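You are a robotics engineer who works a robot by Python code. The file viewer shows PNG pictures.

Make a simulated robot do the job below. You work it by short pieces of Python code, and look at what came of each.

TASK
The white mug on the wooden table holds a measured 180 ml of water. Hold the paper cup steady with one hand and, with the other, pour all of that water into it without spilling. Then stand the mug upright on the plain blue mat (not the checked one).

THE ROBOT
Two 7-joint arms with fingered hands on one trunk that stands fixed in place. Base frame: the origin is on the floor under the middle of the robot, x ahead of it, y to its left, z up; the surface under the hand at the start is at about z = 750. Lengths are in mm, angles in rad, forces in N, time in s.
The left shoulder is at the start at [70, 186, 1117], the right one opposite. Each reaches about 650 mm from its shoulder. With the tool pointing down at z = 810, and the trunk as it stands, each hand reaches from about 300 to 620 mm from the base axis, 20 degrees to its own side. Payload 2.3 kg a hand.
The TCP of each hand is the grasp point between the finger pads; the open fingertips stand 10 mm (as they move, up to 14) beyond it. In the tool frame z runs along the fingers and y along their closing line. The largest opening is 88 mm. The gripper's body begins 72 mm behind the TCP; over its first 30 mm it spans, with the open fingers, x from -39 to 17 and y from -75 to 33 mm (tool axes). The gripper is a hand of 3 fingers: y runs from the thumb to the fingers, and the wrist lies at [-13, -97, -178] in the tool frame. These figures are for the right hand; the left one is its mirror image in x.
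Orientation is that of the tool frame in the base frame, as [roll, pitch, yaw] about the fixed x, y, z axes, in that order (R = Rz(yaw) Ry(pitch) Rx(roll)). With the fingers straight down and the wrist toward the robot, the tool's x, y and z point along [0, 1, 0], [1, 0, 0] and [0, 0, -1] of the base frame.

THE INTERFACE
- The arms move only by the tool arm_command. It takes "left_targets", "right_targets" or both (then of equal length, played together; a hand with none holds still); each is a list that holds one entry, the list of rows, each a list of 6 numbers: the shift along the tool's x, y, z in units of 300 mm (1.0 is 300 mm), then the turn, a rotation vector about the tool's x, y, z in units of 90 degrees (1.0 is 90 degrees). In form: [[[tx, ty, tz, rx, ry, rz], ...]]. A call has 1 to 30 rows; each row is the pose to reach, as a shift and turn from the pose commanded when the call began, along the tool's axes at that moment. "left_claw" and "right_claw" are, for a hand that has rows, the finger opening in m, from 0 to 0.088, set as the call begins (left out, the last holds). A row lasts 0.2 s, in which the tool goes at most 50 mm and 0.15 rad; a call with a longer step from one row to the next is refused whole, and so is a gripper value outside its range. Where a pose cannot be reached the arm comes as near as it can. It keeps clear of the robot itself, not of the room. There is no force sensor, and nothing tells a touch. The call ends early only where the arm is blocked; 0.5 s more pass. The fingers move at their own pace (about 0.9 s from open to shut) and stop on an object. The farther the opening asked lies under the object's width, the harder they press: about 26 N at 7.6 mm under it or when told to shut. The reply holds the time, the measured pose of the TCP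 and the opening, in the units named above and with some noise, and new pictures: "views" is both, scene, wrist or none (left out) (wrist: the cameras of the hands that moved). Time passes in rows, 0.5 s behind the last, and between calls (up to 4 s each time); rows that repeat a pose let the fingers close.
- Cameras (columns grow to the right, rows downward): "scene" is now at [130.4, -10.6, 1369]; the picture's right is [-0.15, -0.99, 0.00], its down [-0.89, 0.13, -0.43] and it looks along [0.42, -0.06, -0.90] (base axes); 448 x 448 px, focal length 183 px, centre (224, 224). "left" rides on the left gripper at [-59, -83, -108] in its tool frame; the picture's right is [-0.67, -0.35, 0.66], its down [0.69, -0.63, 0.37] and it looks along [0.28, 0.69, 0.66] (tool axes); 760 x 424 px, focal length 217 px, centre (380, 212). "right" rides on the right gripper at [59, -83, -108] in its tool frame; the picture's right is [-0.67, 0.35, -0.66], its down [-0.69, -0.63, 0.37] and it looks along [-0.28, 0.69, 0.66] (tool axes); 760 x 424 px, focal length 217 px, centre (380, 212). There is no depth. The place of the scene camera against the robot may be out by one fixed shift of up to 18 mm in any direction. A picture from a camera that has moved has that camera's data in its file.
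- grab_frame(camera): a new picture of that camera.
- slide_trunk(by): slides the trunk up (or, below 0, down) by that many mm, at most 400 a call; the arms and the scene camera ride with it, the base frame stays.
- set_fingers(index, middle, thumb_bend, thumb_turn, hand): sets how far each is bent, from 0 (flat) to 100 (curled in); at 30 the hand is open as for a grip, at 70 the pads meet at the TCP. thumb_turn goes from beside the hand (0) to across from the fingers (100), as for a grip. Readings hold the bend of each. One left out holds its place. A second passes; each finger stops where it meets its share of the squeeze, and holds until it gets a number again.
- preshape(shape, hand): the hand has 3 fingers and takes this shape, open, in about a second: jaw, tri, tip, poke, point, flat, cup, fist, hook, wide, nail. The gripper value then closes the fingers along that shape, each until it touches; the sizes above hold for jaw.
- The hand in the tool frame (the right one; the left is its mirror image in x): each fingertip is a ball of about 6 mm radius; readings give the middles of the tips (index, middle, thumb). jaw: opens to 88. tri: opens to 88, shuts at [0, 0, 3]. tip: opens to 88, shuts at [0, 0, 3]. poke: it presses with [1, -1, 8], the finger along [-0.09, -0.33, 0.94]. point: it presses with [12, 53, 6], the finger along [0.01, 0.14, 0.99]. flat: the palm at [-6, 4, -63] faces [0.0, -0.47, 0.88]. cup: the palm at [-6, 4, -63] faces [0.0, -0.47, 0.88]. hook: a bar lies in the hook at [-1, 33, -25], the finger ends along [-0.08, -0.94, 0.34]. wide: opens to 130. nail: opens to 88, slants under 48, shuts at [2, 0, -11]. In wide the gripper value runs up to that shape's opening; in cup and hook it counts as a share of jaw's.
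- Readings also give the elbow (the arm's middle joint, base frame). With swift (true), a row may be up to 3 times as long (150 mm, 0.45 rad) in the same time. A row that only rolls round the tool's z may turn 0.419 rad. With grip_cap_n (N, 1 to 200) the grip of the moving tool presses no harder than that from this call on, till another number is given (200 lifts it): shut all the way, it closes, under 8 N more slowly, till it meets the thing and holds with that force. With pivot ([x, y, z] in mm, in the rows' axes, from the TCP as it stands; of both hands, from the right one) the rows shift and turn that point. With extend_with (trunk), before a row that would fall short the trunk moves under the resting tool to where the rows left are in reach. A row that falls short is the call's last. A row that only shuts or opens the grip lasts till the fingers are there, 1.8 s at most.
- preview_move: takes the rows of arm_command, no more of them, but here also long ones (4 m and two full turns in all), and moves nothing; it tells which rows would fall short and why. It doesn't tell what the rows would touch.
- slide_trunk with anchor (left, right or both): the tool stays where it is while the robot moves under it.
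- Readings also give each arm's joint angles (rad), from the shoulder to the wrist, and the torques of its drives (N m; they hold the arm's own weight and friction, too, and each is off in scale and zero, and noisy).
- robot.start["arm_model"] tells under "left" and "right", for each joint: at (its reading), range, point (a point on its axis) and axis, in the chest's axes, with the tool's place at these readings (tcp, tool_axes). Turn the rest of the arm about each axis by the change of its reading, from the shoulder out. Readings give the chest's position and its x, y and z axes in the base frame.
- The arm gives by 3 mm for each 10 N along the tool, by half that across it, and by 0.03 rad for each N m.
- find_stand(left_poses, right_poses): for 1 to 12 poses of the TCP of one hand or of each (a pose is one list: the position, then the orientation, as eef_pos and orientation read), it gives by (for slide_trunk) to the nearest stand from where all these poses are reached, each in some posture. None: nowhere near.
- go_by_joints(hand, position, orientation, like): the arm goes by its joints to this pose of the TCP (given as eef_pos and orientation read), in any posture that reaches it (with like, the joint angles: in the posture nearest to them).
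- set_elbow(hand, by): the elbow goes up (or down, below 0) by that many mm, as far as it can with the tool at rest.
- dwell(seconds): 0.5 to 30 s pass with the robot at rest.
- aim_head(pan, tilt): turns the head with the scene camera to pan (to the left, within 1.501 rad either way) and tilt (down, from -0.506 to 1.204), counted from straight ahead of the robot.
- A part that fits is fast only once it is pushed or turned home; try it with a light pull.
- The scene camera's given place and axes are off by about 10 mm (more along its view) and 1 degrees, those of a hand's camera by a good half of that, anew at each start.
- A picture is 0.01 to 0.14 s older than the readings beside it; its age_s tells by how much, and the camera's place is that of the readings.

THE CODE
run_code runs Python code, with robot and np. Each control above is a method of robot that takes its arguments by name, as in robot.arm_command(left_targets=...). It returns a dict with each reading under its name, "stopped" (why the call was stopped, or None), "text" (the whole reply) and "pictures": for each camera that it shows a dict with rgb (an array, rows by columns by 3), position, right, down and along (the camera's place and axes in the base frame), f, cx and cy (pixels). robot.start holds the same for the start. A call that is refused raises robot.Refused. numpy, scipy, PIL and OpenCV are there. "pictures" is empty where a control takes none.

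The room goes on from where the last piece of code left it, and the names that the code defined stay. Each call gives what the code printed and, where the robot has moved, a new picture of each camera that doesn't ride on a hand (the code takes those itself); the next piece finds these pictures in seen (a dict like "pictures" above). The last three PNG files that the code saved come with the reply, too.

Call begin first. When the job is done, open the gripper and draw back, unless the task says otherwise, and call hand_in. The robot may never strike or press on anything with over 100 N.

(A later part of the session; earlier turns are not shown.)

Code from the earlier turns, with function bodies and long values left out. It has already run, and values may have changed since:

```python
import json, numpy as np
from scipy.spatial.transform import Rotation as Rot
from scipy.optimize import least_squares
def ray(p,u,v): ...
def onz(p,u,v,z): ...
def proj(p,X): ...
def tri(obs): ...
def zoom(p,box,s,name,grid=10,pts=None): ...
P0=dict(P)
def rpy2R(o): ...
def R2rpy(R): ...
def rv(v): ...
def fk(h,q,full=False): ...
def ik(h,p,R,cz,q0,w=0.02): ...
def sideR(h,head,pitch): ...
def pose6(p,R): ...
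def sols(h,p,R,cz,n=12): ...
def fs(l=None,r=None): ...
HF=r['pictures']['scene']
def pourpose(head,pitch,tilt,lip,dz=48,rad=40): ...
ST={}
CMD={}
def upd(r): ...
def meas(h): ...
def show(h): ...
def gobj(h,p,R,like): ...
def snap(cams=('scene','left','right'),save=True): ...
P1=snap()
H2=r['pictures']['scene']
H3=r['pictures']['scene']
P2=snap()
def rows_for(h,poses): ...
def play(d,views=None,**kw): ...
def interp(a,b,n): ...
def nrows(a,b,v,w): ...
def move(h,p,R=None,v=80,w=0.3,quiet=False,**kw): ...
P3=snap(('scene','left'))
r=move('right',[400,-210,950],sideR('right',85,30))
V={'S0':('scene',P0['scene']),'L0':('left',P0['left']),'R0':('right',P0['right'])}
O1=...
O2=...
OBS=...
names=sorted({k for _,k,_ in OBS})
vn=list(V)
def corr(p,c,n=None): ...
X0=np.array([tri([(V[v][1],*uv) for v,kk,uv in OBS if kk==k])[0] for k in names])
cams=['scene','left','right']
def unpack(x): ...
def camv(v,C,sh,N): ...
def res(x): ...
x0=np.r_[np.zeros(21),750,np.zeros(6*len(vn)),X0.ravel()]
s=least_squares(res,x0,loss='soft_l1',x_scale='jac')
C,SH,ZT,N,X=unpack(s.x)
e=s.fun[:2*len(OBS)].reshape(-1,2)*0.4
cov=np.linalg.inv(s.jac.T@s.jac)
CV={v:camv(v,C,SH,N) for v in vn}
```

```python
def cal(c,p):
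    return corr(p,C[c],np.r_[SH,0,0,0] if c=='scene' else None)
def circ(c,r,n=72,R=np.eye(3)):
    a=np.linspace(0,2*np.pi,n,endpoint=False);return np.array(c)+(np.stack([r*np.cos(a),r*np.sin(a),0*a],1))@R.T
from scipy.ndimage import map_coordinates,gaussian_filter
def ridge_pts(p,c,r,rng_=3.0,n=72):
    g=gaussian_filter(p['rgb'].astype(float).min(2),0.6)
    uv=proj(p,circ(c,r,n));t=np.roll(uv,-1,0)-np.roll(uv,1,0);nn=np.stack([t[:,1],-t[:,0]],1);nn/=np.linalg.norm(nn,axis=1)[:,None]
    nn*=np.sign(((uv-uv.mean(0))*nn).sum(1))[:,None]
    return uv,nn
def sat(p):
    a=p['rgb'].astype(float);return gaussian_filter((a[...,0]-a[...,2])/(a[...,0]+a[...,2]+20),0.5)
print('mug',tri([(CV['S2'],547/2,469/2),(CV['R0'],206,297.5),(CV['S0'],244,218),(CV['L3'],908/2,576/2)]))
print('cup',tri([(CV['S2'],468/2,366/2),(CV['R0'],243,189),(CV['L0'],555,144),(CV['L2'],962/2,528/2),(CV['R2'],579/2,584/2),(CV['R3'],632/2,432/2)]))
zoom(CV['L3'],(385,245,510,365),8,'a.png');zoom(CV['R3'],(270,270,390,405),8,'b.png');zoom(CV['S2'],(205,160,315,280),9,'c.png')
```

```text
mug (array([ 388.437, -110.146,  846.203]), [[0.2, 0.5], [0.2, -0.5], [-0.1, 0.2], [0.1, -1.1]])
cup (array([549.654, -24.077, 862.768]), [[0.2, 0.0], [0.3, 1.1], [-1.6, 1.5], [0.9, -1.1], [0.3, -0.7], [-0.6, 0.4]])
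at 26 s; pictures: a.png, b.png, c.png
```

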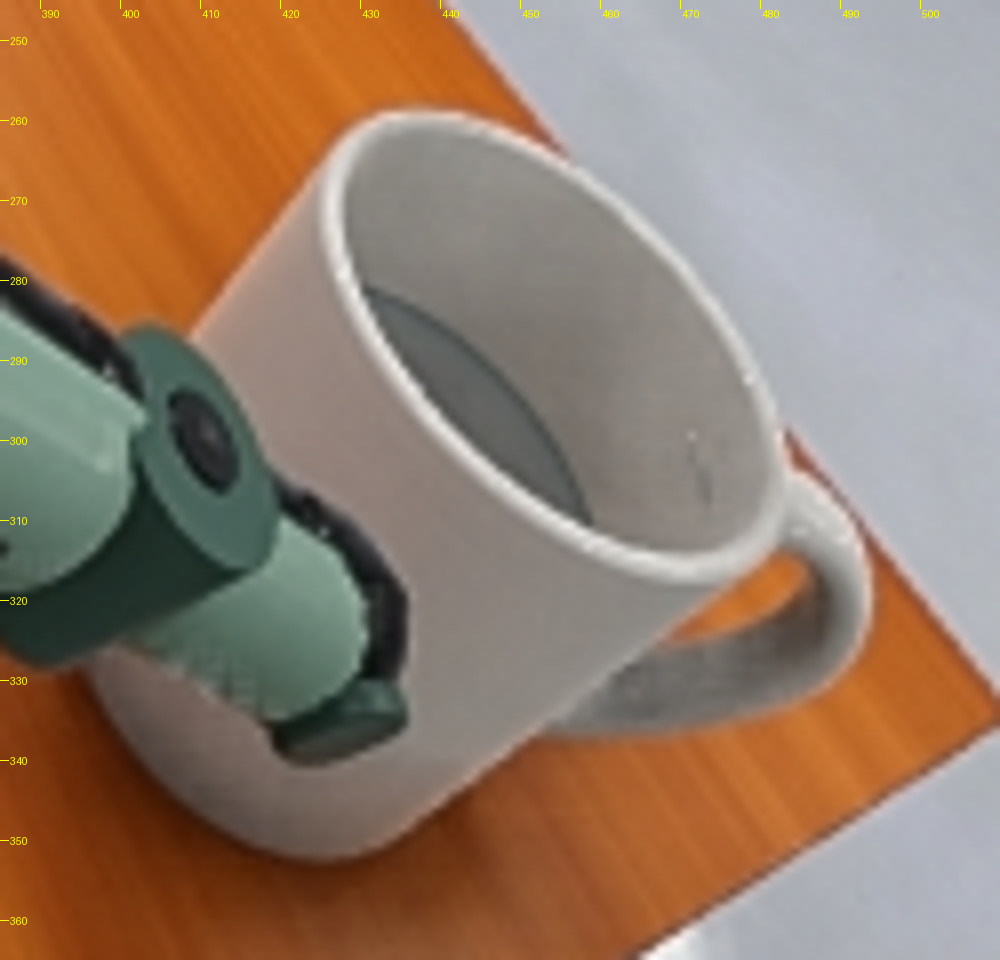

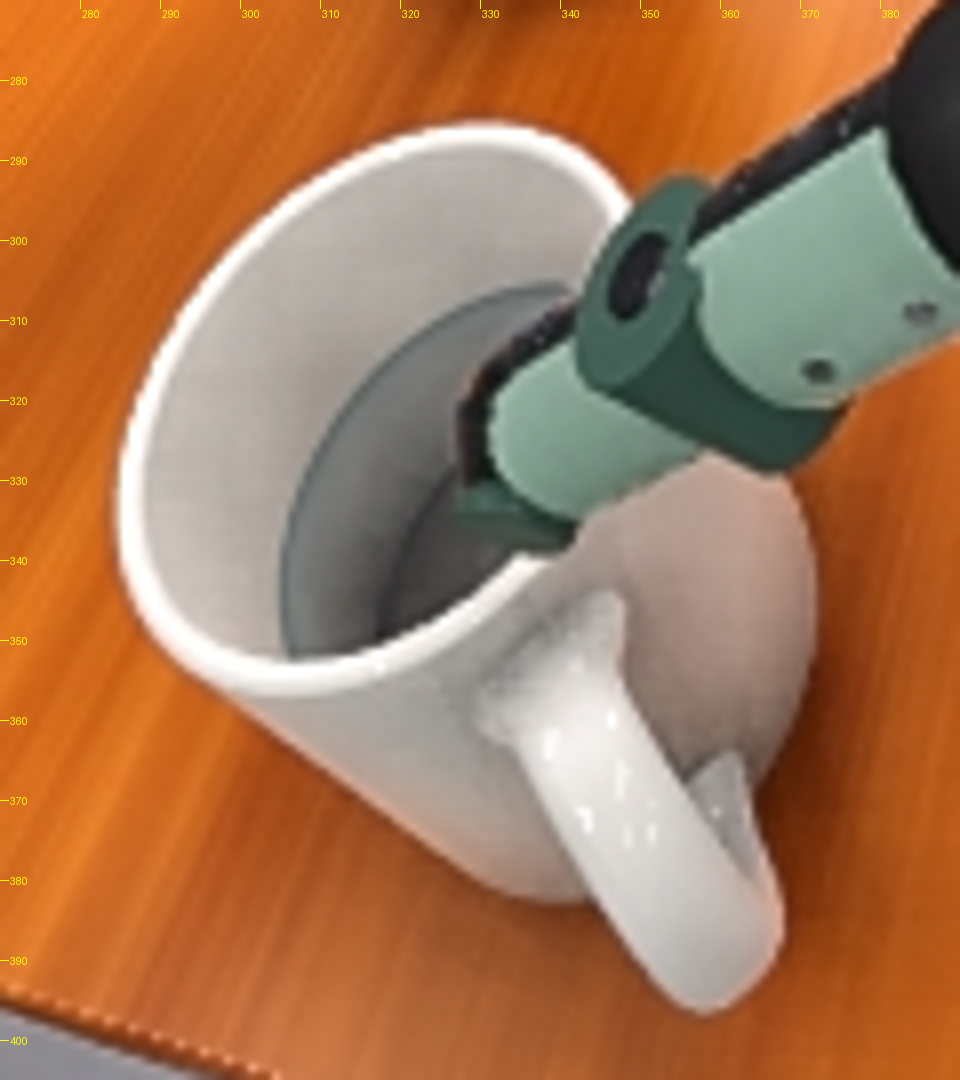

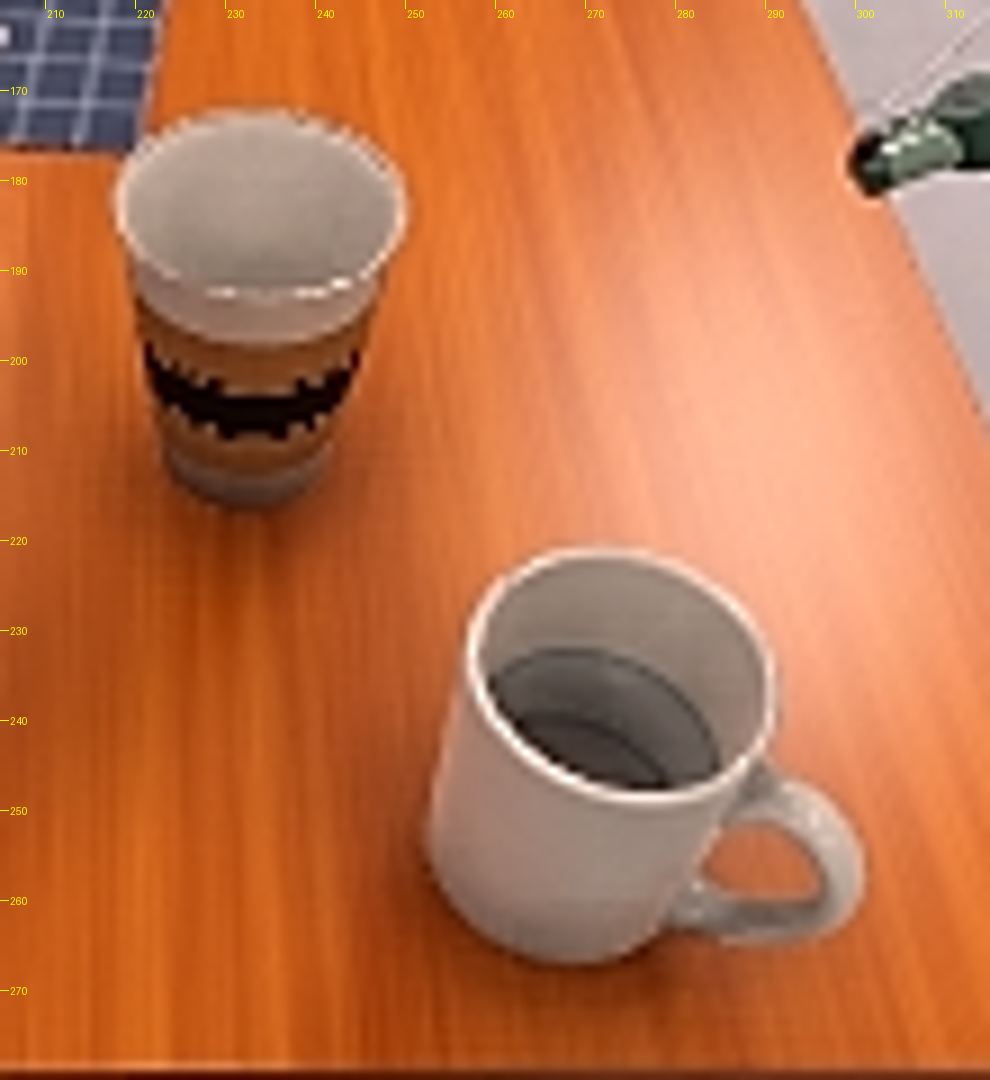

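```python
def Z(pts,x0,y0,s): return [(x0+x/s,y0+y/s) for x,y in pts]
def fitcirc(obs,x0,z=None):
    def f(x):
        zz=x[3] if z is None else z;r=[]
        for p,pts in obs:
            for u,v in pts:
                q=onz(p,u,v,zz);r.append(np.hypot(q[0]-x[0],q[1]-x[1])-x[2])
        return np.array(r)
    s=least_squares(f,x0,loss='soft_l1');return s.x,np.sqrt((s.fun**2).mean())
mr=[(CV['L3'],Z([(333,200),(345,275),(400,385),(500,487),(590,545),(690,572),(760,535),(778,470),(750,378),(680,265),(570,172),(430,117),(365,133)],385,245,8)),
(CV['R3'],Z([(480,132),(380,152),(250,232),(165,350),(128,500),(160,620),(290,682),(400,658),(520,565),(600,192)],270,270,8)),
(CV['S2'],Z([(605,552),(510,583),(472,655),(495,720),(560,772),(650,797),(735,770),(772,690),(735,605)],205,160,9))]
print('mug rim',fitcirc(mr,[388,-110,39,846]));print([fitcirc([o],[388,-110,39],846) for o in mr])
mb=[(CV['L3'],Z([(100,700),(180,800),(310,858),(380,840)],385,245,8)),(CV['R3'],Z([(817,600),(790,735),(560,903),(480,880)],270,270,8)),(CV['S2'],Z([(428,830),(470,925),(570,963),(640,945)],205,160,9))]
print('mug base',fitcirc(mb,[388,-110,39,755]))
mw=[(CV['L3'],Z([(365,287),(450,325),(530,410),(590,520)],385,245,8)),(CV['R3'],Z([(560,285),(440,315),(330,425),(283,570),(290,650)],270,270,8)),(CV['S2'],Z([(490,680),(570,648),(660,675),(720,750)],205,160,9))]
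print('water',fitcirc(mw,[388,-110,37,800]))
print('handle',tri([(CV['L3'],385+845/8,245+610/8),(CV['R3'],270+715/8,270+950/8),(CV['S2'],205+845/9,160+880/9)]))
zoom(CV['L2'],(415,228,525,330),9,'a.png');zoom(CV['R2'],(250,252,345,355),9,'b.png');zoom(CV['R3'],(285,192,362,275),11,'c.png')
```

```text
mug rim (array([ 390.77 , -111.417,   37.752,  846.891]), np.float64(0.6033168235144853))
[(array([ 390.83 , -112.718,   37.892]), np.float64(0.4634834555192225)), (array([ 391.765, -110.91 ,   38.24 ]), np.float64(0.4336231219547809)), (array([ 391.125, -111.628,   37.605]), np.float64(0.5022073611188917))]
mug base (array([ 391.089, -112.127,   37.517,  755.461]), np.float64(0.39209633284740064))
water (array([ 391.229, -111.922,   33.958,  807.895]), np.float64(0.53540488108705))
handle (array([ 346.447, -169.101,  816.906]), [[-0.9, 0.7], [-1.2, -2.1], [1.2, 0.3]])
at 26 s; pictures: a.png, b.png, c.png
```

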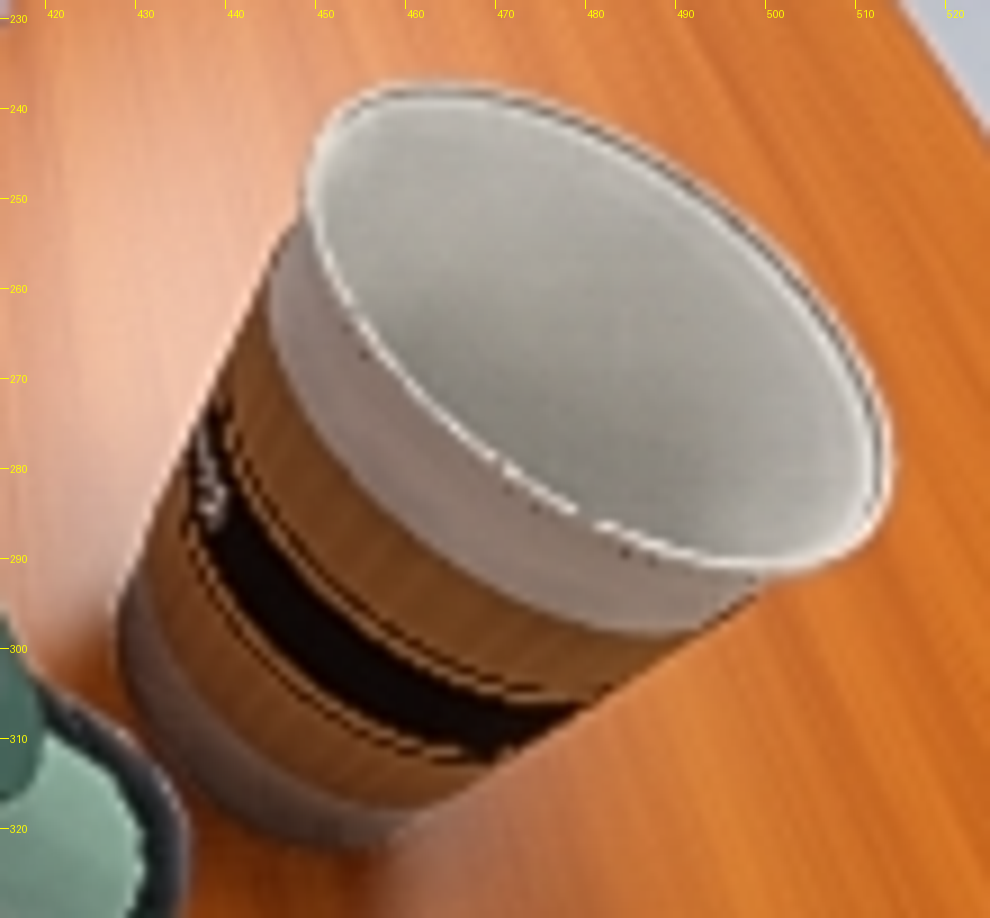

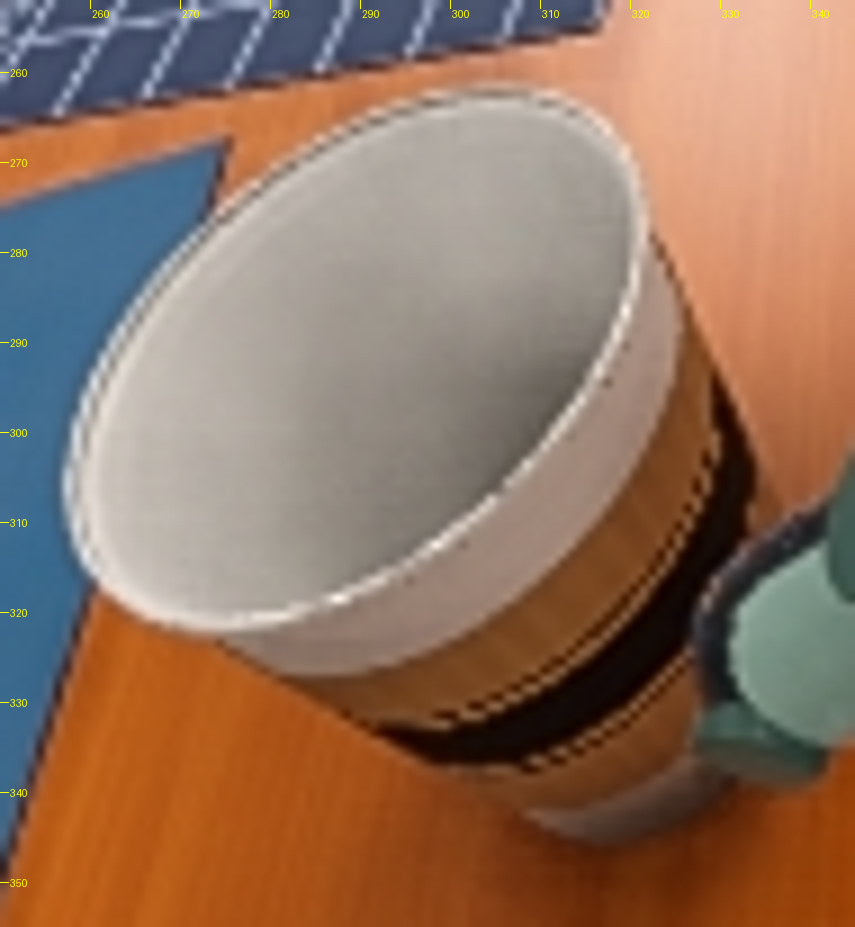

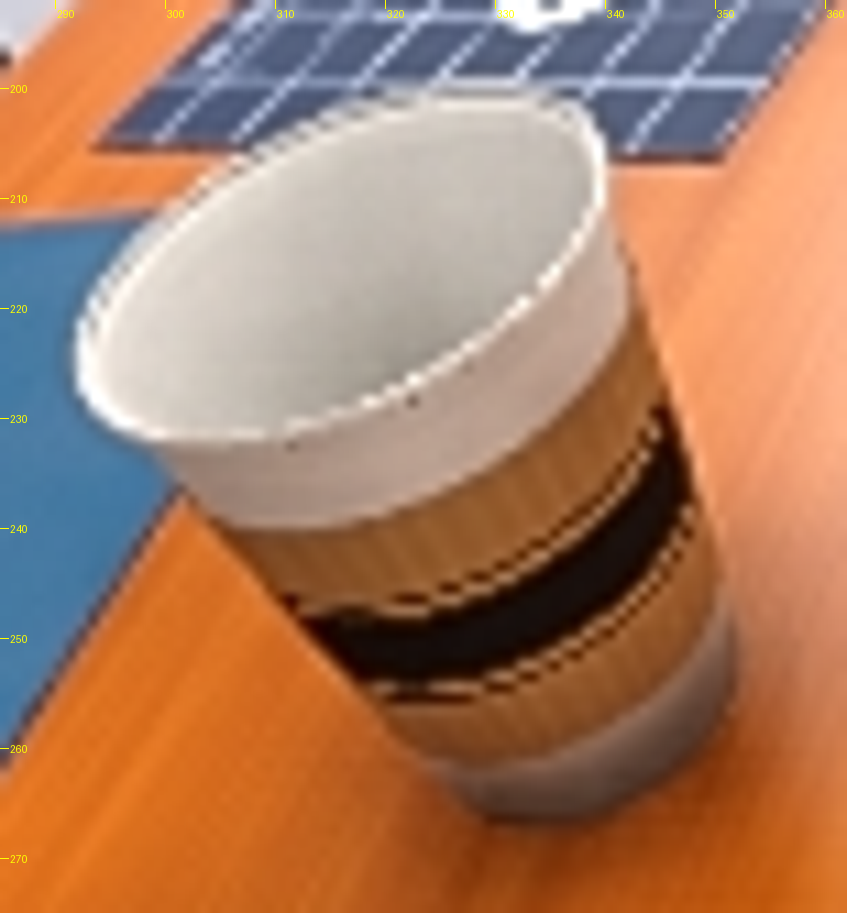

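```python
cr=[(CV['L2'],Z([(430,90),(340,120),(311,195),(360,325),(500,462),(650,545),(780,567),(860,530),(882,455),(830,320),(700,190),(560,115)],415,228,9)),
(CV['R2'],Z([(500,93),(350,135),(215,232),(105,370),(73,480),(110,585),(220,625),(340,598),(500,497),(625,312),(638,200),(590,118)],250,252,9)),
(CV['R3'],Z([(480,97),(330,125),(180,215),(88,340),(115,412),(220,440),(375,402),(525,300),(597,185),(570,112)],285,192,11)),
(CV['S2'],Z([(262,112),(160,143),(120,205),(150,263),(262,295),(345,283),(402,210),(360,143)],205,160,9))]
print('cup rim',fitcirc(cr,[549,-24,42,863]));print([fitcirc([o],[549,-24,42],863) for o in cr])
cb=[(CV['L2'],Z([(118,640),(150,735),(240,818),(340,848)],415,228,9)),(CV['R2'],Z([(540,825),(610,845),(700,815)],250,252,9)),(CV['R3'],Z([(460,805),(545,826),(660,785),(738,680)],285,192,11)),(CV['S2'],Z([(168,470),(245,508),(320,475)],205,160,9))]
print('cup base',fitcirc(cb,[549,-24,28,753]))
cs=[(CV['L2'],Z([(268,300),(330,440),(480,580),(640,635)],415,228,9)),(CV['R2'],Z([(320,677),(480,625),(620,485),(682,340)],250,252,9)),(CV['R3'],Z([(270,530),(440,495),(570,395),(625,310)],285,192,11))]
print('sleeve top',fitcirc(cs,[549,-24,38,840]))
r=upd(robot.preshape(shape='wide',hand='left'));print(ST['left_fingertips'],ST['left_bend'],ST['left_grip_width'])
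P4=snap(('left','right'))
for wd in (0.11,0.10,0.09,0.08,0.07,0.13):
    r=play({'left':[CMD['left']]*2},left_claw=wd);print(wd,ST['left_fingertips'],ST['left_bend'],ST['left_grip_width'])
    if wd==0.08: P5=snap(('scene',))
```

```text
cup rim (array([553.361, -23.538,  43.465, 862.358]), np.float64(0.8176699068682287))
[(array([551.654, -22.868,  43.413]), np.float64(0.28870877176284876)), (array([553.543, -23.969,  43.659]), np.float64(0.493022799336401)), (array([553.041, -24.127,  42.778]), np.float64(0.5514500290080391)), (array([552.477, -23.733,  43.383]), np.float64(0.8946873964708547))]
cup base (array([553.32 , -23.372,  29.958, 753.009]), np.float64(0.2539954654699738))
sleeve top (array([553.055, -23.318,  40.833, 841.14 ]), np.float64(0.721491760232137))
[[-5.3, 68.9, -9.2], [9.2, 68.8, -10.3], [-0.7, -70.3, -12.0]] [14.0, 16.0, 0.0, 100.0] 127.9
0.11 [[-4.1, 59.0, -4.7], [9.6, 60.1, -3.1], [-0.2, -59.5, -4.4]] [24.0, 23.0, 0.0, 100.0] 110.5
0.1 [[-4.4, 55.3, -1.6], [9.3, 56.2, -0.1], [0.8, -56.4, -1.2]] [28.0, 26.0, 8.0, 98.0] 100.2
0.09 [[-4.4, 50.0, 1.7], [8.5, 49.8, 2.0], [-0.3, -50.3, 1.4]] [30.0, 30.0, 35.0, 97.0] 90.2
0.08 [[-5.2, 45.3, 2.6], [8.6, 45.6, 4.2], [0.3, -46.6, 2.1]] [34.0, 33.0, 32.0, 98.0] 79.7
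0.07 [[-5.0, 40.7, 2.9], [9.6, 40.7, 2.6], [0.2, -41.0, 3.0]] [39.0, 39.0, 38.0, 99.0] 69.1
0.13 [[-4.7, 70.6, -11.5], [8.9, 70.7, -10.7], [0.6, -71.2, -13.2]] [13.0, 15.0, 0.0, 100.0] 129.7
at 34 s; pictures: scene, left.png, right.png, scene.png
```

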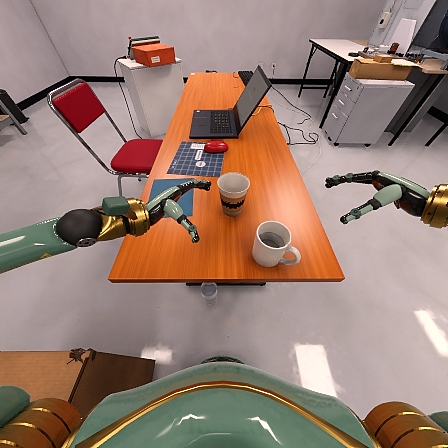

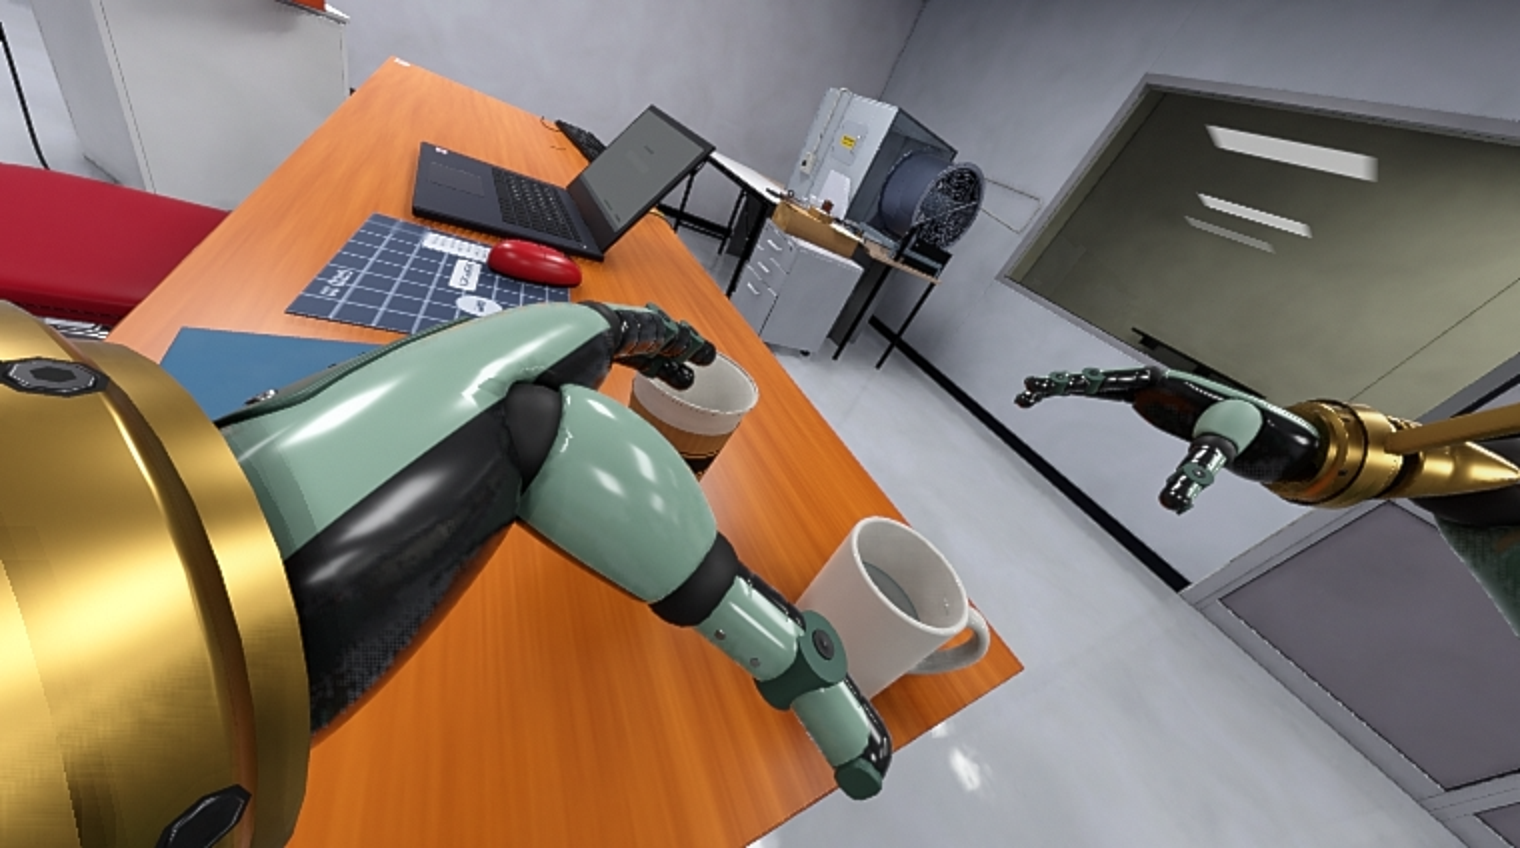

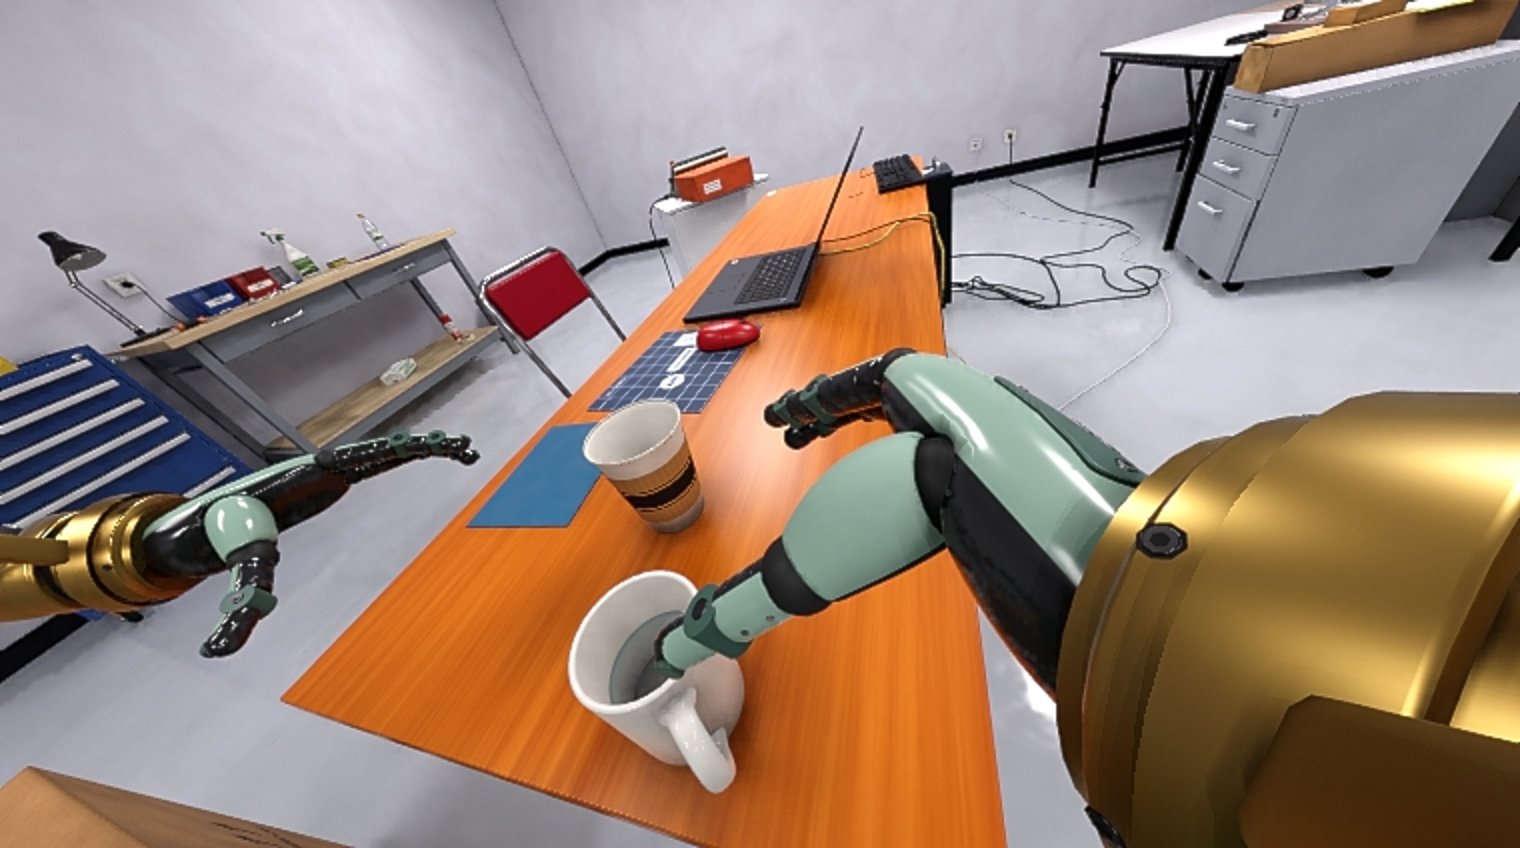

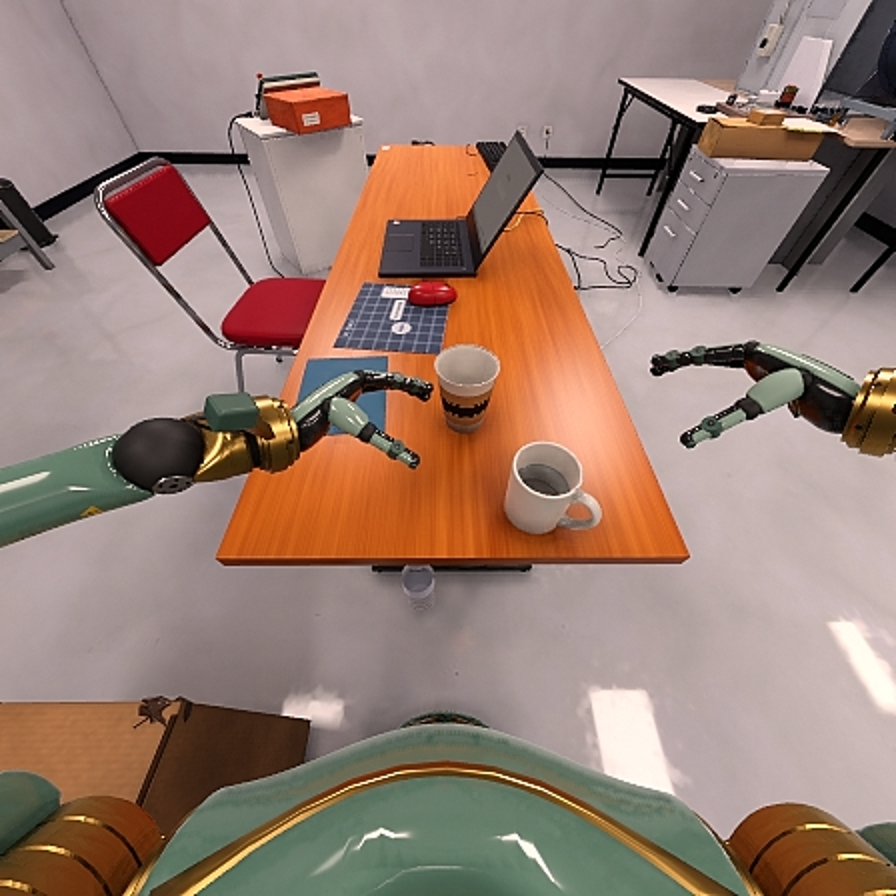

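```python
def toolplane(h,p,pose,u,v,x=0):
    o,d=ray(p,u,v);o=pose[1].T@(o-pose[0]);d=pose[1].T@d
    return o+d*(x-o[0])/d[0]
PL=meas('left')
l3=CV['L3']
for n,(u,v,x) in dict(thumb_base=(545,450,0),thumb_mcp=(710,568,0),thumb_ip=(800,620,0),thumb_tip=(848,650,0),idx_mcp=(600,328,-5),idx_pip=(692,372,-5),idx_dip=(717,383,-5),idx_tip=(738,393,-5)).items():
    print(n,toolplane('left',l3,PL,u/2,v/2,x).round())
tips=np.array([[-5.0, 48.9, 1.4], [9.5, 50.1, 2.5], [0.1, -50.4, 1.1]])
W=PL[0]+tips@PL[1].T
zoom(l3,(240,140,460,360),5,'a.png',grid=20,pts=proj(l3,W))
zoom(CV['R3'],(0,210,250,330),6,'b.png',grid=20,pts=proj(CV['R3'],W))
s5=cal('scene',P5['scene'])
tips2=np.array([[-5.2, 45.3, 2.6], [8.6, 45.6, 4.2], [0.3, -46.6, 2.1]])
mc=circ(PL[0]+PL[1]@np.array([0,0,0]),39.5,36)
zoom(s5,(120,170,240,250),10,'c.png',pts=np.r_[proj(s5,PL[0]+tips2@PL[1].T),proj(s5,mc)])
```

```text
thumb_base [  0. -15. -73.]
thumb_mcp [  0. -35. -37.]
thumb_ip [  0. -45. -11.]
thumb_tip [ -0. -52.   5.]
idx_mcp [ -5.  40. -59.]
idx_pip [ -5.  47. -20.]
idx_dip [-5. 51. -6.]
idx_tip [-5. 53.  7.]
at 34 s; pictures: a.png, b.png, c.png
```

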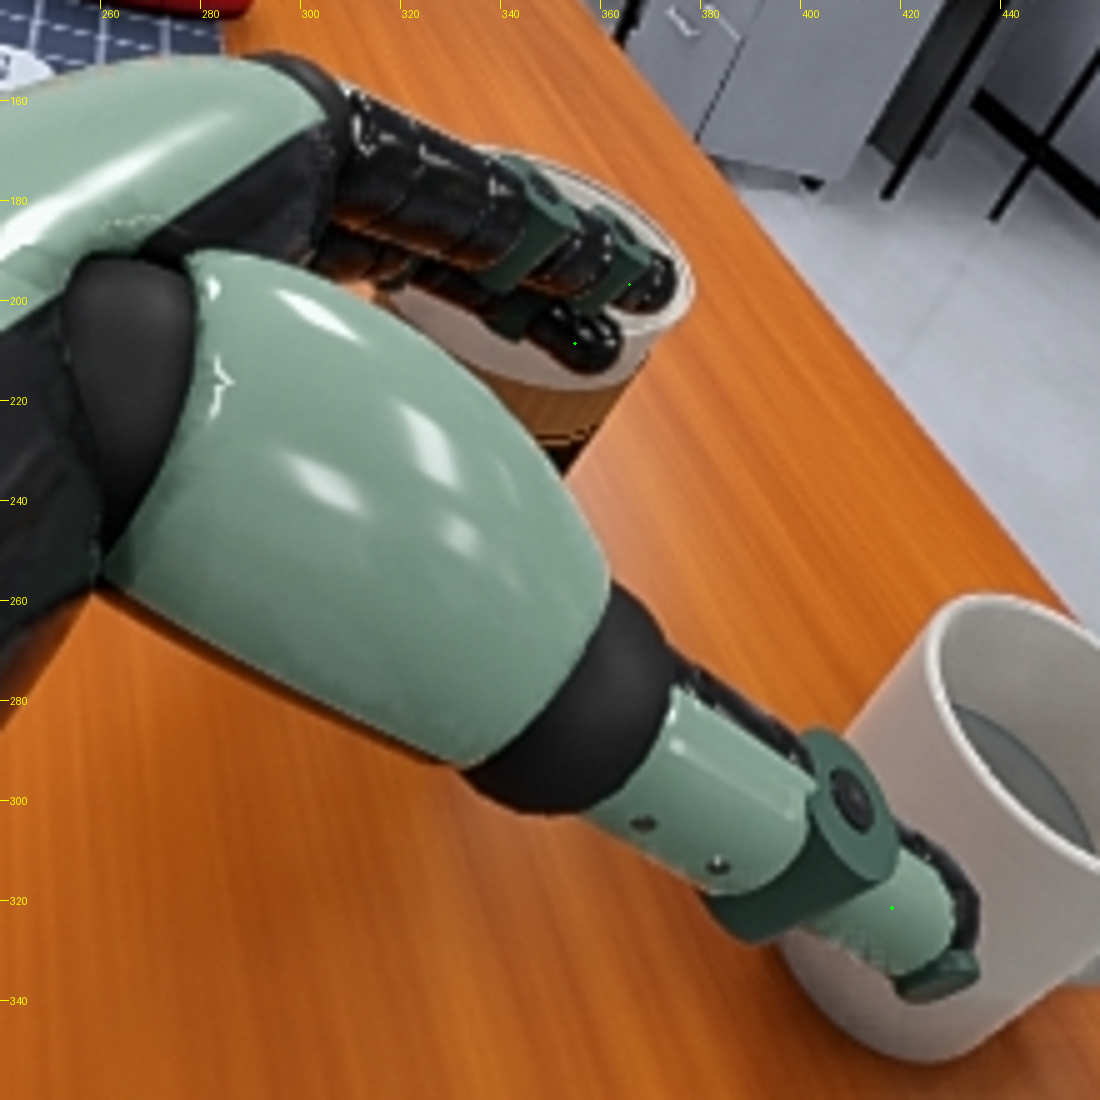

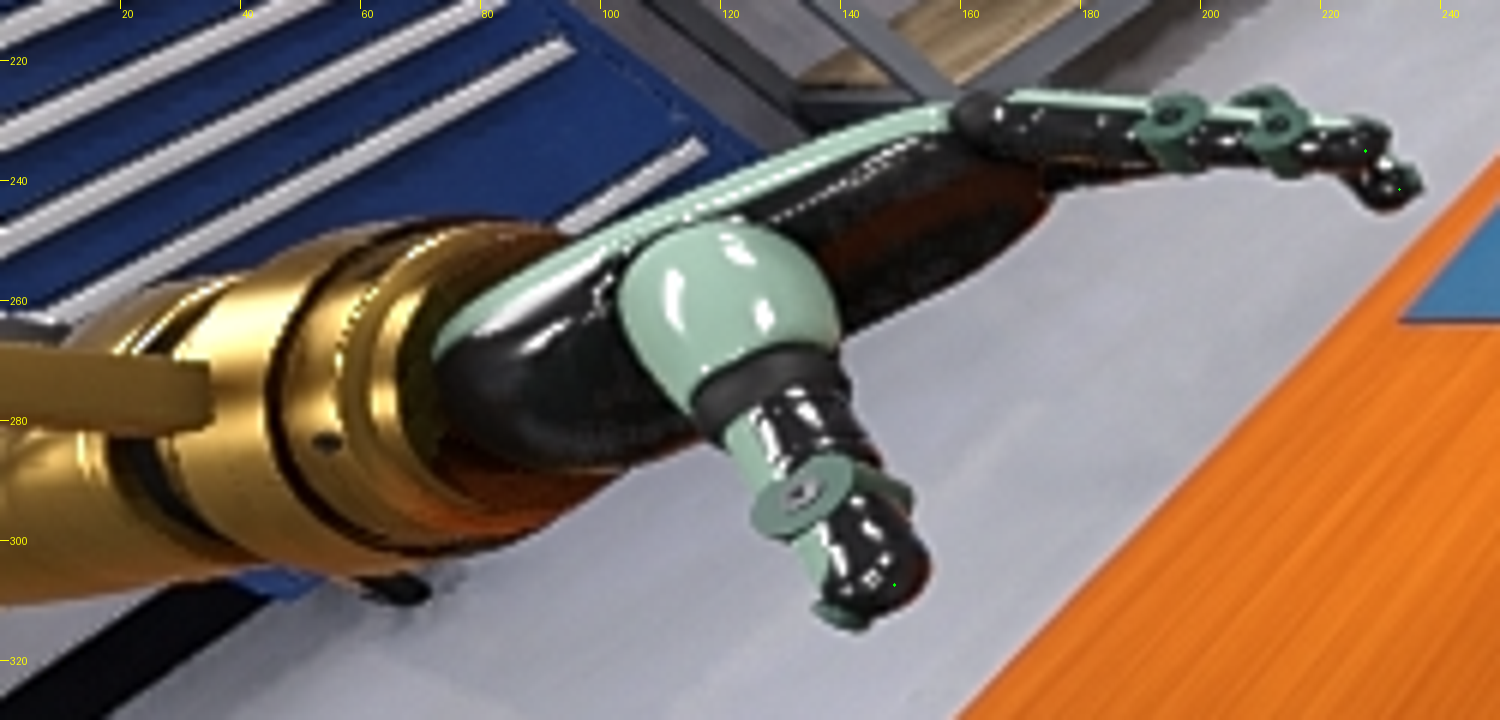

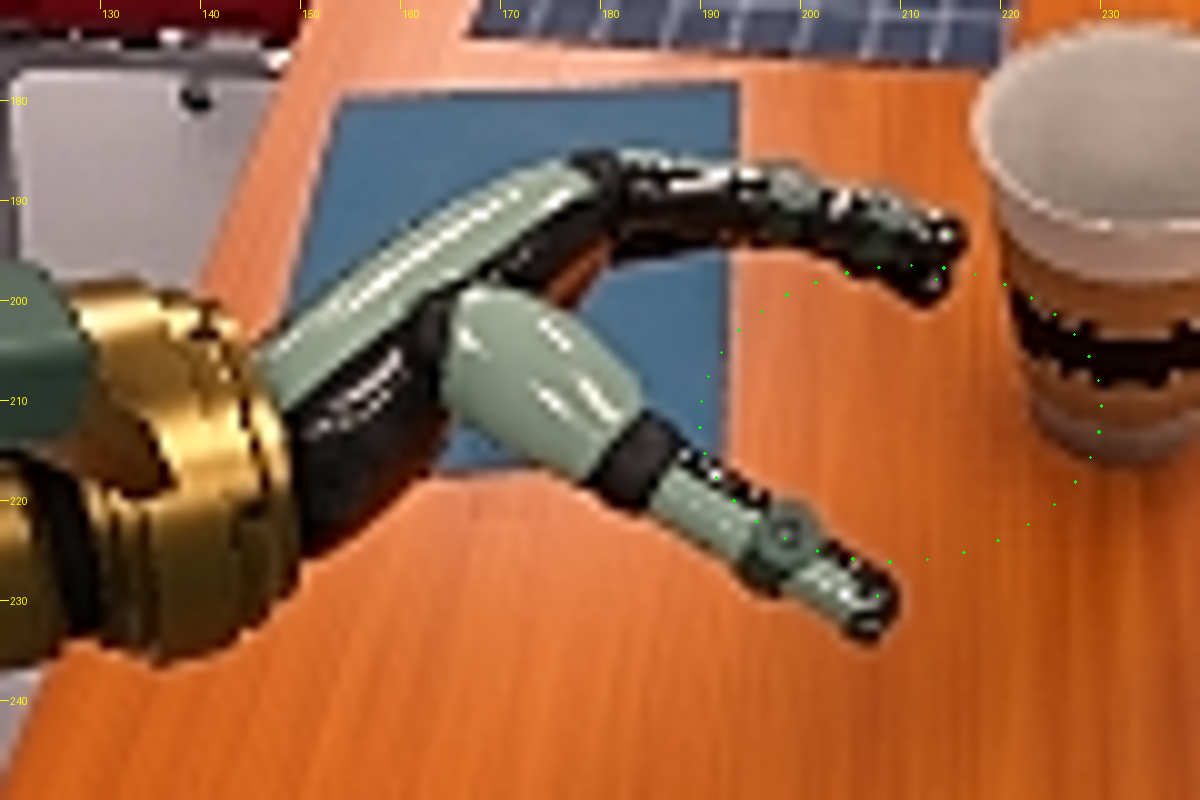

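```python
MUG=np.array([391.0,-111.8]);CUP=np.array([553.0,-23.5]);ZT=752.8;ZM=847.5;ZC=863.0;HANDLE=-128
def chain(pts,n=4):
    out=[]
    for a,b in zip(pts[:-1],pts[1:]):
        for s in np.linspace(0,1,n): out.append(np.array(a,float)*(1-s)+np.array(b,float)*s)
    return out
def handmodel(h):
    s=chain([(0,-49,3,7.5),(0,-45,-11,10),(0,-36,-37,10),(0,-26,-55,14),(0,-15,-73,14)])
    for x in(-5,9): s+=chain([(x,45,3,7),(x,46,-20,8),(x,40,-59,9)])
    for x in(0,22): s+=chain([(x,28,-68,15),(x,-32,-103,17)],5)
    s+=chain([(13,-50,-116,37),(13,-64,-134,33),(13,-97,-178,36)])
    s+=chain([(-20,-62,-126,8),(-59,-83,-108,10)])+[np.array([-62,-88,-114,24.])]
    s=np.array(s)
    if h=='right': s[:,0]*=-1
    return s
HM={h:handmodel(h) for h in('left','right')}
def hsph(h,p,R): return np.c_[np.array(p)+HM[h][:,:3]@R.T,HM[h][:,3]]
def mugmodel(hang):
    s=[np.r_[q,2.0] for z in np.linspace(2,92.5,16) for q in circ([0,0,z],37.8,48)]
    d=np.array([np.cos(hang),np.sin(hang),0])
    for t in np.linspace(-np.pi/2,np.pi/2,13): s.append(np.r_[d*(40+32*np.cos(t))+[0,0,50+28*np.sin(t)],7.5])
    return np.array(s)
CUPS=np.array([np.r_[q,1.0] for z in np.linspace(ZC-1,ZT+20,14) for q in circ([*CUP,z],31+13.5*(z-ZT)/110,60)])
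from scipy.spatial.distance import cdist
def clr(A,B): return (cdist(A[:,:3],B[:,:3])-A[:,3:4]-B[:,3][None]).min()
def hd(a): return np.array([np.cos(np.radians(a)),np.sin(np.radians(a)),0])
def scene_at(gh,gz,pitch,rel,pdir,tilt,back,lz):
    # gh grasp heading, rel: pour direction from tool heading, pdir: pour heading in base
    Rg=sideR('left',gh,pitch);pg=hd(gh)*3+[0,0,gz]
    Ry=rv([0,0,np.radians(pdir-(gh+rel))]);pd=hd(pdir)
    Rm=rv(np.cross([0,0,1],pd)*np.radians(tilt))@Ry
    lip=np.r_[CUP,ZC+lz]-pd*back
    o=lip-Rm@(hd(gh+rel)*38+[0,0,94.5])
    M=mugmodel(np.radians(HANDLE));M=np.c_[o+M[:,:3]@Rm.T,M[:,3]]
    p,R=o+Rm@pg,Rm@Rg
    return M,hsph('left',p,R),(p,R)
def minlz(gh,gz,pitch,rel,tilt,back,m=7):
    for lz in range(70,4,-2):
        M,H,_=scene_at(gh,gz,pitch,rel,-120,tilt,back,lz)
        if min(clr(M,CUPS),clr(H,CUPS))<m: return lz+2
    return 6
for gh in(-100,-110):
  for gz,pitch in((36,20),(45,15)):
    for rel in(-90,-75):
      for back in (14,20):
        print(gh,gz,pitch,rel,back,[minlz(gh,gz,pitch,rel,t,back) for t in(45,52,60,70,80,90,100,115)])
```

```text
-100 36 20 -90 14 [64, 58, 44, 20, 16, 10, 6, 6]
-100 36 20 -90 20 [62, 50, 26, 18, 14, 10, 6, 6]
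-100 36 20 -75 14 [64, 56, 28, 20, 16, 12, 10, 6]
-100 36 20 -75 20 [62, 32, 26, 18, 14, 10, 6, 6]
-100 45 15 -90 14 [58, 54, 48, 36, 26, 14, 6, 6]
-100 45 15 -90 20 [58, 52, 42, 26, 14, 10, 6, 6]
-100 45 15 -75 14 [58, 54, 48, 34, 16, 12, 10, 6]
-100 45 15 -75 20 [58, 52, 40, 18, 14, 10, 6, 6]
-110 36 20 -90 14 [64, 58, 44, 20, 16, 10, 6, 6]
-110 36 20 -90 20 [62, 50, 26, 18, 14, 10, 6, 6]
-110 36 20 -75 14 [64, 56, 28, 20, 16, 10, 6, 6]
-110 36 20 -75 20 [62, 32, 26, 18, 14, 10, 6, 6]
-110 45 15 -90 14 [58, 54, 48, 36, 26, 14, 6, 6]
-110 45 15 -90 20 [58, 52, 42, 26, 14, 10, 6, 6]
-110 45 15 -75 14 [58, 54, 48, 34, 16, 10, 6, 6]
-110 45 15 -75 20 [58, 52, 40, 18, 14, 10, 6, 6]
at 34 s; pictures: none, as the robot has not moved
```

```python
for gh in(-100,-110):
  for gz,pitch in((38,18),(42,16)):
    for rel in(-75,-65,-55):
      for back in (16,20):
        print(gh,gz,pitch,rel,back,[minlz(gh,gz,pitch,rel,t,back) for t in(45,52,60,70,80,90,100,115)])
print()
for rh in(60,75):
  RH=hsph('right',np.r_[CUP,ZT+48]+hd(rh)*2,sideR('right',rh,18))
  for rel in(-75,-65):
    for pdir in(-90,-105,-120):
        out=[];q=np.array([1.9,0.3,1.0,1.6,0.4,1.1,0.2]);qs=[]
        for t,lz in((0,70),(30,65),(45,55),(60,35),(80,25),(100,22),(115,22)):
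            M,H,ps=scene_at(-108,40,17,rel,pdir,t,18 if t>40 else 60,lz)
            out.append((round(clr(M,RH)),round(clr(H,RH)),round(clr(H,CUPS)),round((H[:,2]-H[:,3]).min()-ZT)))
            q,e=ik('left',*ps,918,q);qs.append((round(q[3],2),round(q[5],2),round(e,2)))
        print(rh,rel,pdir,out[2:]);print('      ',np.array(qs)[[0,2,4,6]].tolist())
```

```text
-100 38 18 -75 16 [62, 56, 28, 20, 16, 12, 8, 6]
-100 38 18 -75 20 [60, 50, 26, 18, 14, 10, 6, 6]
-100 38 18 -65 16 [60, 50, 42, 36, 28, 22, 18, 12]
-100 38 18 -65 20 [56, 46, 40, 32, 26, 20, 16, 10]
-100 38 18 -55 16 [70, 64, 58, 50, 40, 32, 26, 18]
-100 38 18 -55 20 [68, 62, 56, 46, 38, 30, 24, 16]
-100 42 16 -75 16 [60, 54, 44, 20, 16, 12, 8, 6]
-100 42 16 -75 20 [60, 52, 26, 18, 14, 10, 6, 6]
-100 42 16 -65 16 [58, 52, 42, 36, 28, 22, 18, 12]
-100 42 16 -65 20 [56, 46, 40, 32, 26, 20, 16, 10]
-100 42 16 -55 16 [70, 64, 58, 50, 40, 32, 26, 18]
-100 42 16 -55 20 [68, 62, 56, 46, 38, 30, 24, 16]
-110 38 18 -75 16 [62, 56, 28, 20, 14, 10, 6, 6]
-110 38 18 -75 20 [60, 50, 26, 18, 14, 10, 6, 6]
-110 38 18 -65 16 [60, 50, 28, 20, 16, 12, 8, 6]
-110 38 18 -65 20 [56, 32, 26, 18, 14, 10, 6, 6]
-110 38 18 -55 16 [58, 50, 42, 36, 28, 22, 18, 12]
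-110 38 18 -55 20 [54, 46, 40, 32, 26, 20, 16, 10]
-110 42 16 -75 16 [60, 54, 44, 20, 14, 10, 6, 6]
-110 42 16 -75 20 [60, 52, 26, 18, 14, 10, 6, 6]
-110 42 16 -65 16 [58, 52, 28, 20, 16, 12, 8, 6]
-110 42 16 -65 20 [56, 46, 26, 18, 14, 10, 6, 6]
-110 42 16 -55 16 [58, 50, 42, 36, 28, 22, 18, 12]
-110 42 16 -55 20 [54, 46, 40, 32, 26, 20, 16, 10]

60 -75 -90 [(73, -13, 2, 111), (77, -35, 8, 92), (77, -20, 18, 85), (71, -3, 28, 78), (67, 8, 37, 70)]
       [[1.66, 1.59, 0.0], [1.56, 1.68, 0.0], [1.58, 1.67, 0.0], [1.61, 1.53, 0.0]]
60 -75 -105 [(81, 0, 2, 111), (77, -14, 8, 92), (80, -3, 18, 85), (78, 13, 28, 78), (73, 25, 37, 70)]
       [[1.68, 1.23, 0.0], [1.65, 1.42, 0.0], [1.65, 1.49, 0.0], [1.66, 1.46, 0.0]]
60 -75 -120 [(75, 24, 2, 111), (70, 15, 8, 92), (74, 23, 18, 85), (79, 37, 28, 78), (80, 42, 37, 70)]
       [[1.55, 0.8, 0.0], [1.6, 1.11, 0.0], [1.57, 1.26, 0.0], [1.56, 1.34, 0.0]]
60 -65 -90 [(74, 3, 5, 112), (75, -25, 11, 102), (77, -35, 21, 109), (71, -23, 31, 97), (67, -13, 40, 88)]
       [[1.8, 1.42, 0.0], [1.68, 1.52, 0.0], [1.65, 1.51, 0.0], [1.6, 1.4, 0.0]]
60 -65 -105 [(71, 21, 5, 112), (67, 1, 11, 102), (71, -6, 21, 109), (78, 1, 31, 97), (73, 9, 40, 88)]
       [[1.73, 1.0, 0.0], [1.71, 1.2, 0.0], [1.71, 1.28, 0.0], [1.69, 1.27, 0.0]]
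60 -65 -120 [(65, 45, 5, 112), (60, 30, 11, 102), (65, 25, 21, 109), (72, 29, 31, 97), (78, 36, 40, 88)]
       [[1.5, 0.53, 0.0], [1.6, 0.84, 0.0], [1.62, 1.02, 0.0], [1.64, 1.13, 0.0]]
75 -75 -90 [(81, 0, 2, 111), (77, -14, 8, 92), (80, -3, 18, 85), (78, 13, 28, 78), (73, 25, 37, 70)]
       [[1.66, 1.59, 0.0], [1.56, 1.68, 0.0], [1.58, 1.67, 0.0], [1.61, 1.53, 0.0]]
75 -75 -105 [(75, 24, 2, 111), (70, 15, 8, 92), (74, 23, 18, 85), (79, 37, 28, 78), (80, 42, 37, 70)]
       [[1.68, 1.23, 0.0], [1.65, 1.42, 0.0], [1.65, 1.49, 0.0], [1.66, 1.46, 0.0]]
75 -75 -120 [(69, 50, 2, 111), (65, 44, 8, 92), (69, 50, 18, 85), (75, 49, 28, 78), (77, 44, 37, 70)]
       [[1.55, 0.8, 0.0], [1.6, 1.11, 0.0], [1.57, 1.26, 0.0], [1.56, 1.34, 0.0]]
75 -65 -90 [(71, 21, 5, 112), (67, 1, 11, 102), (71, -6, 21, 109), (78, 1, 31, 97), (73, 9, 40, 88)]
       [[1.8, 1.42, 0.0], [1.68, 1.52, 0.0], [1.65, 1.51, 0.0], [1.6, 1.4, 0.0]]
75 -65 -105 [(65, 45, 5, 112), (60, 30, 11, 102), (65, 25, 21, 109), (72, 29, 31, 97), (78, 36, 40, 88)]
       [[1.73, 1.0, 0.0], [1.71, 1.2, 0.0], [1.71, 1.28, 0.0], [1.69, 1.27, 0.0]]
75 -65 -120 [(59, 71, 5, 112), (54, 59, 11, 102), (60, 55, 21, 109), (68, 58, 31, 97), (74, 63, 40, 88)]
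       [[1.5, 0.53, 0.0], [1.6, 0.84, 0.0], [1.62, 1.02, 0.0], [1.64, 1.13, 0.0]]
at 34 s; pictures: none, as the robot has not moved
```

```python
GH,GZ,GP=-108,41,17
Rg=sideR('left',GH,GP)
pg=np.r_[MUG,ZT+GZ]+hd(GH)*3
pre=pg-hd(GH)*72
r=move('left',pre+[-8,10,110],Rg,left_claw=0.122)
r=move('left',pre+[0,0,35],Rg,v=50)
A=snap()
```

```text
left [404.4 -37.8 905. ] err [ 0.1 -1.6  1.2] [ 0.2  0.3 -0.1] w 120.7 q [1.66, 0.81, 1.578, 1.894, 2.08, 0.314, -2.196] el [243.4, 336.4, 932.4] stop None chest 918.3
left [411.6 -44.8 836.2] err [-0.7  1.4  7.4] [ 0.4 -2.8  0.1] w 121.8 q [1.388, 0.747, 1.623, 1.82, 2.018, 0.229, -2.41] el [249.3, 324.9, 887.4] stop None chest 917.7
at 40 s; pictures: scene, scene.png, left.png, right.png
```

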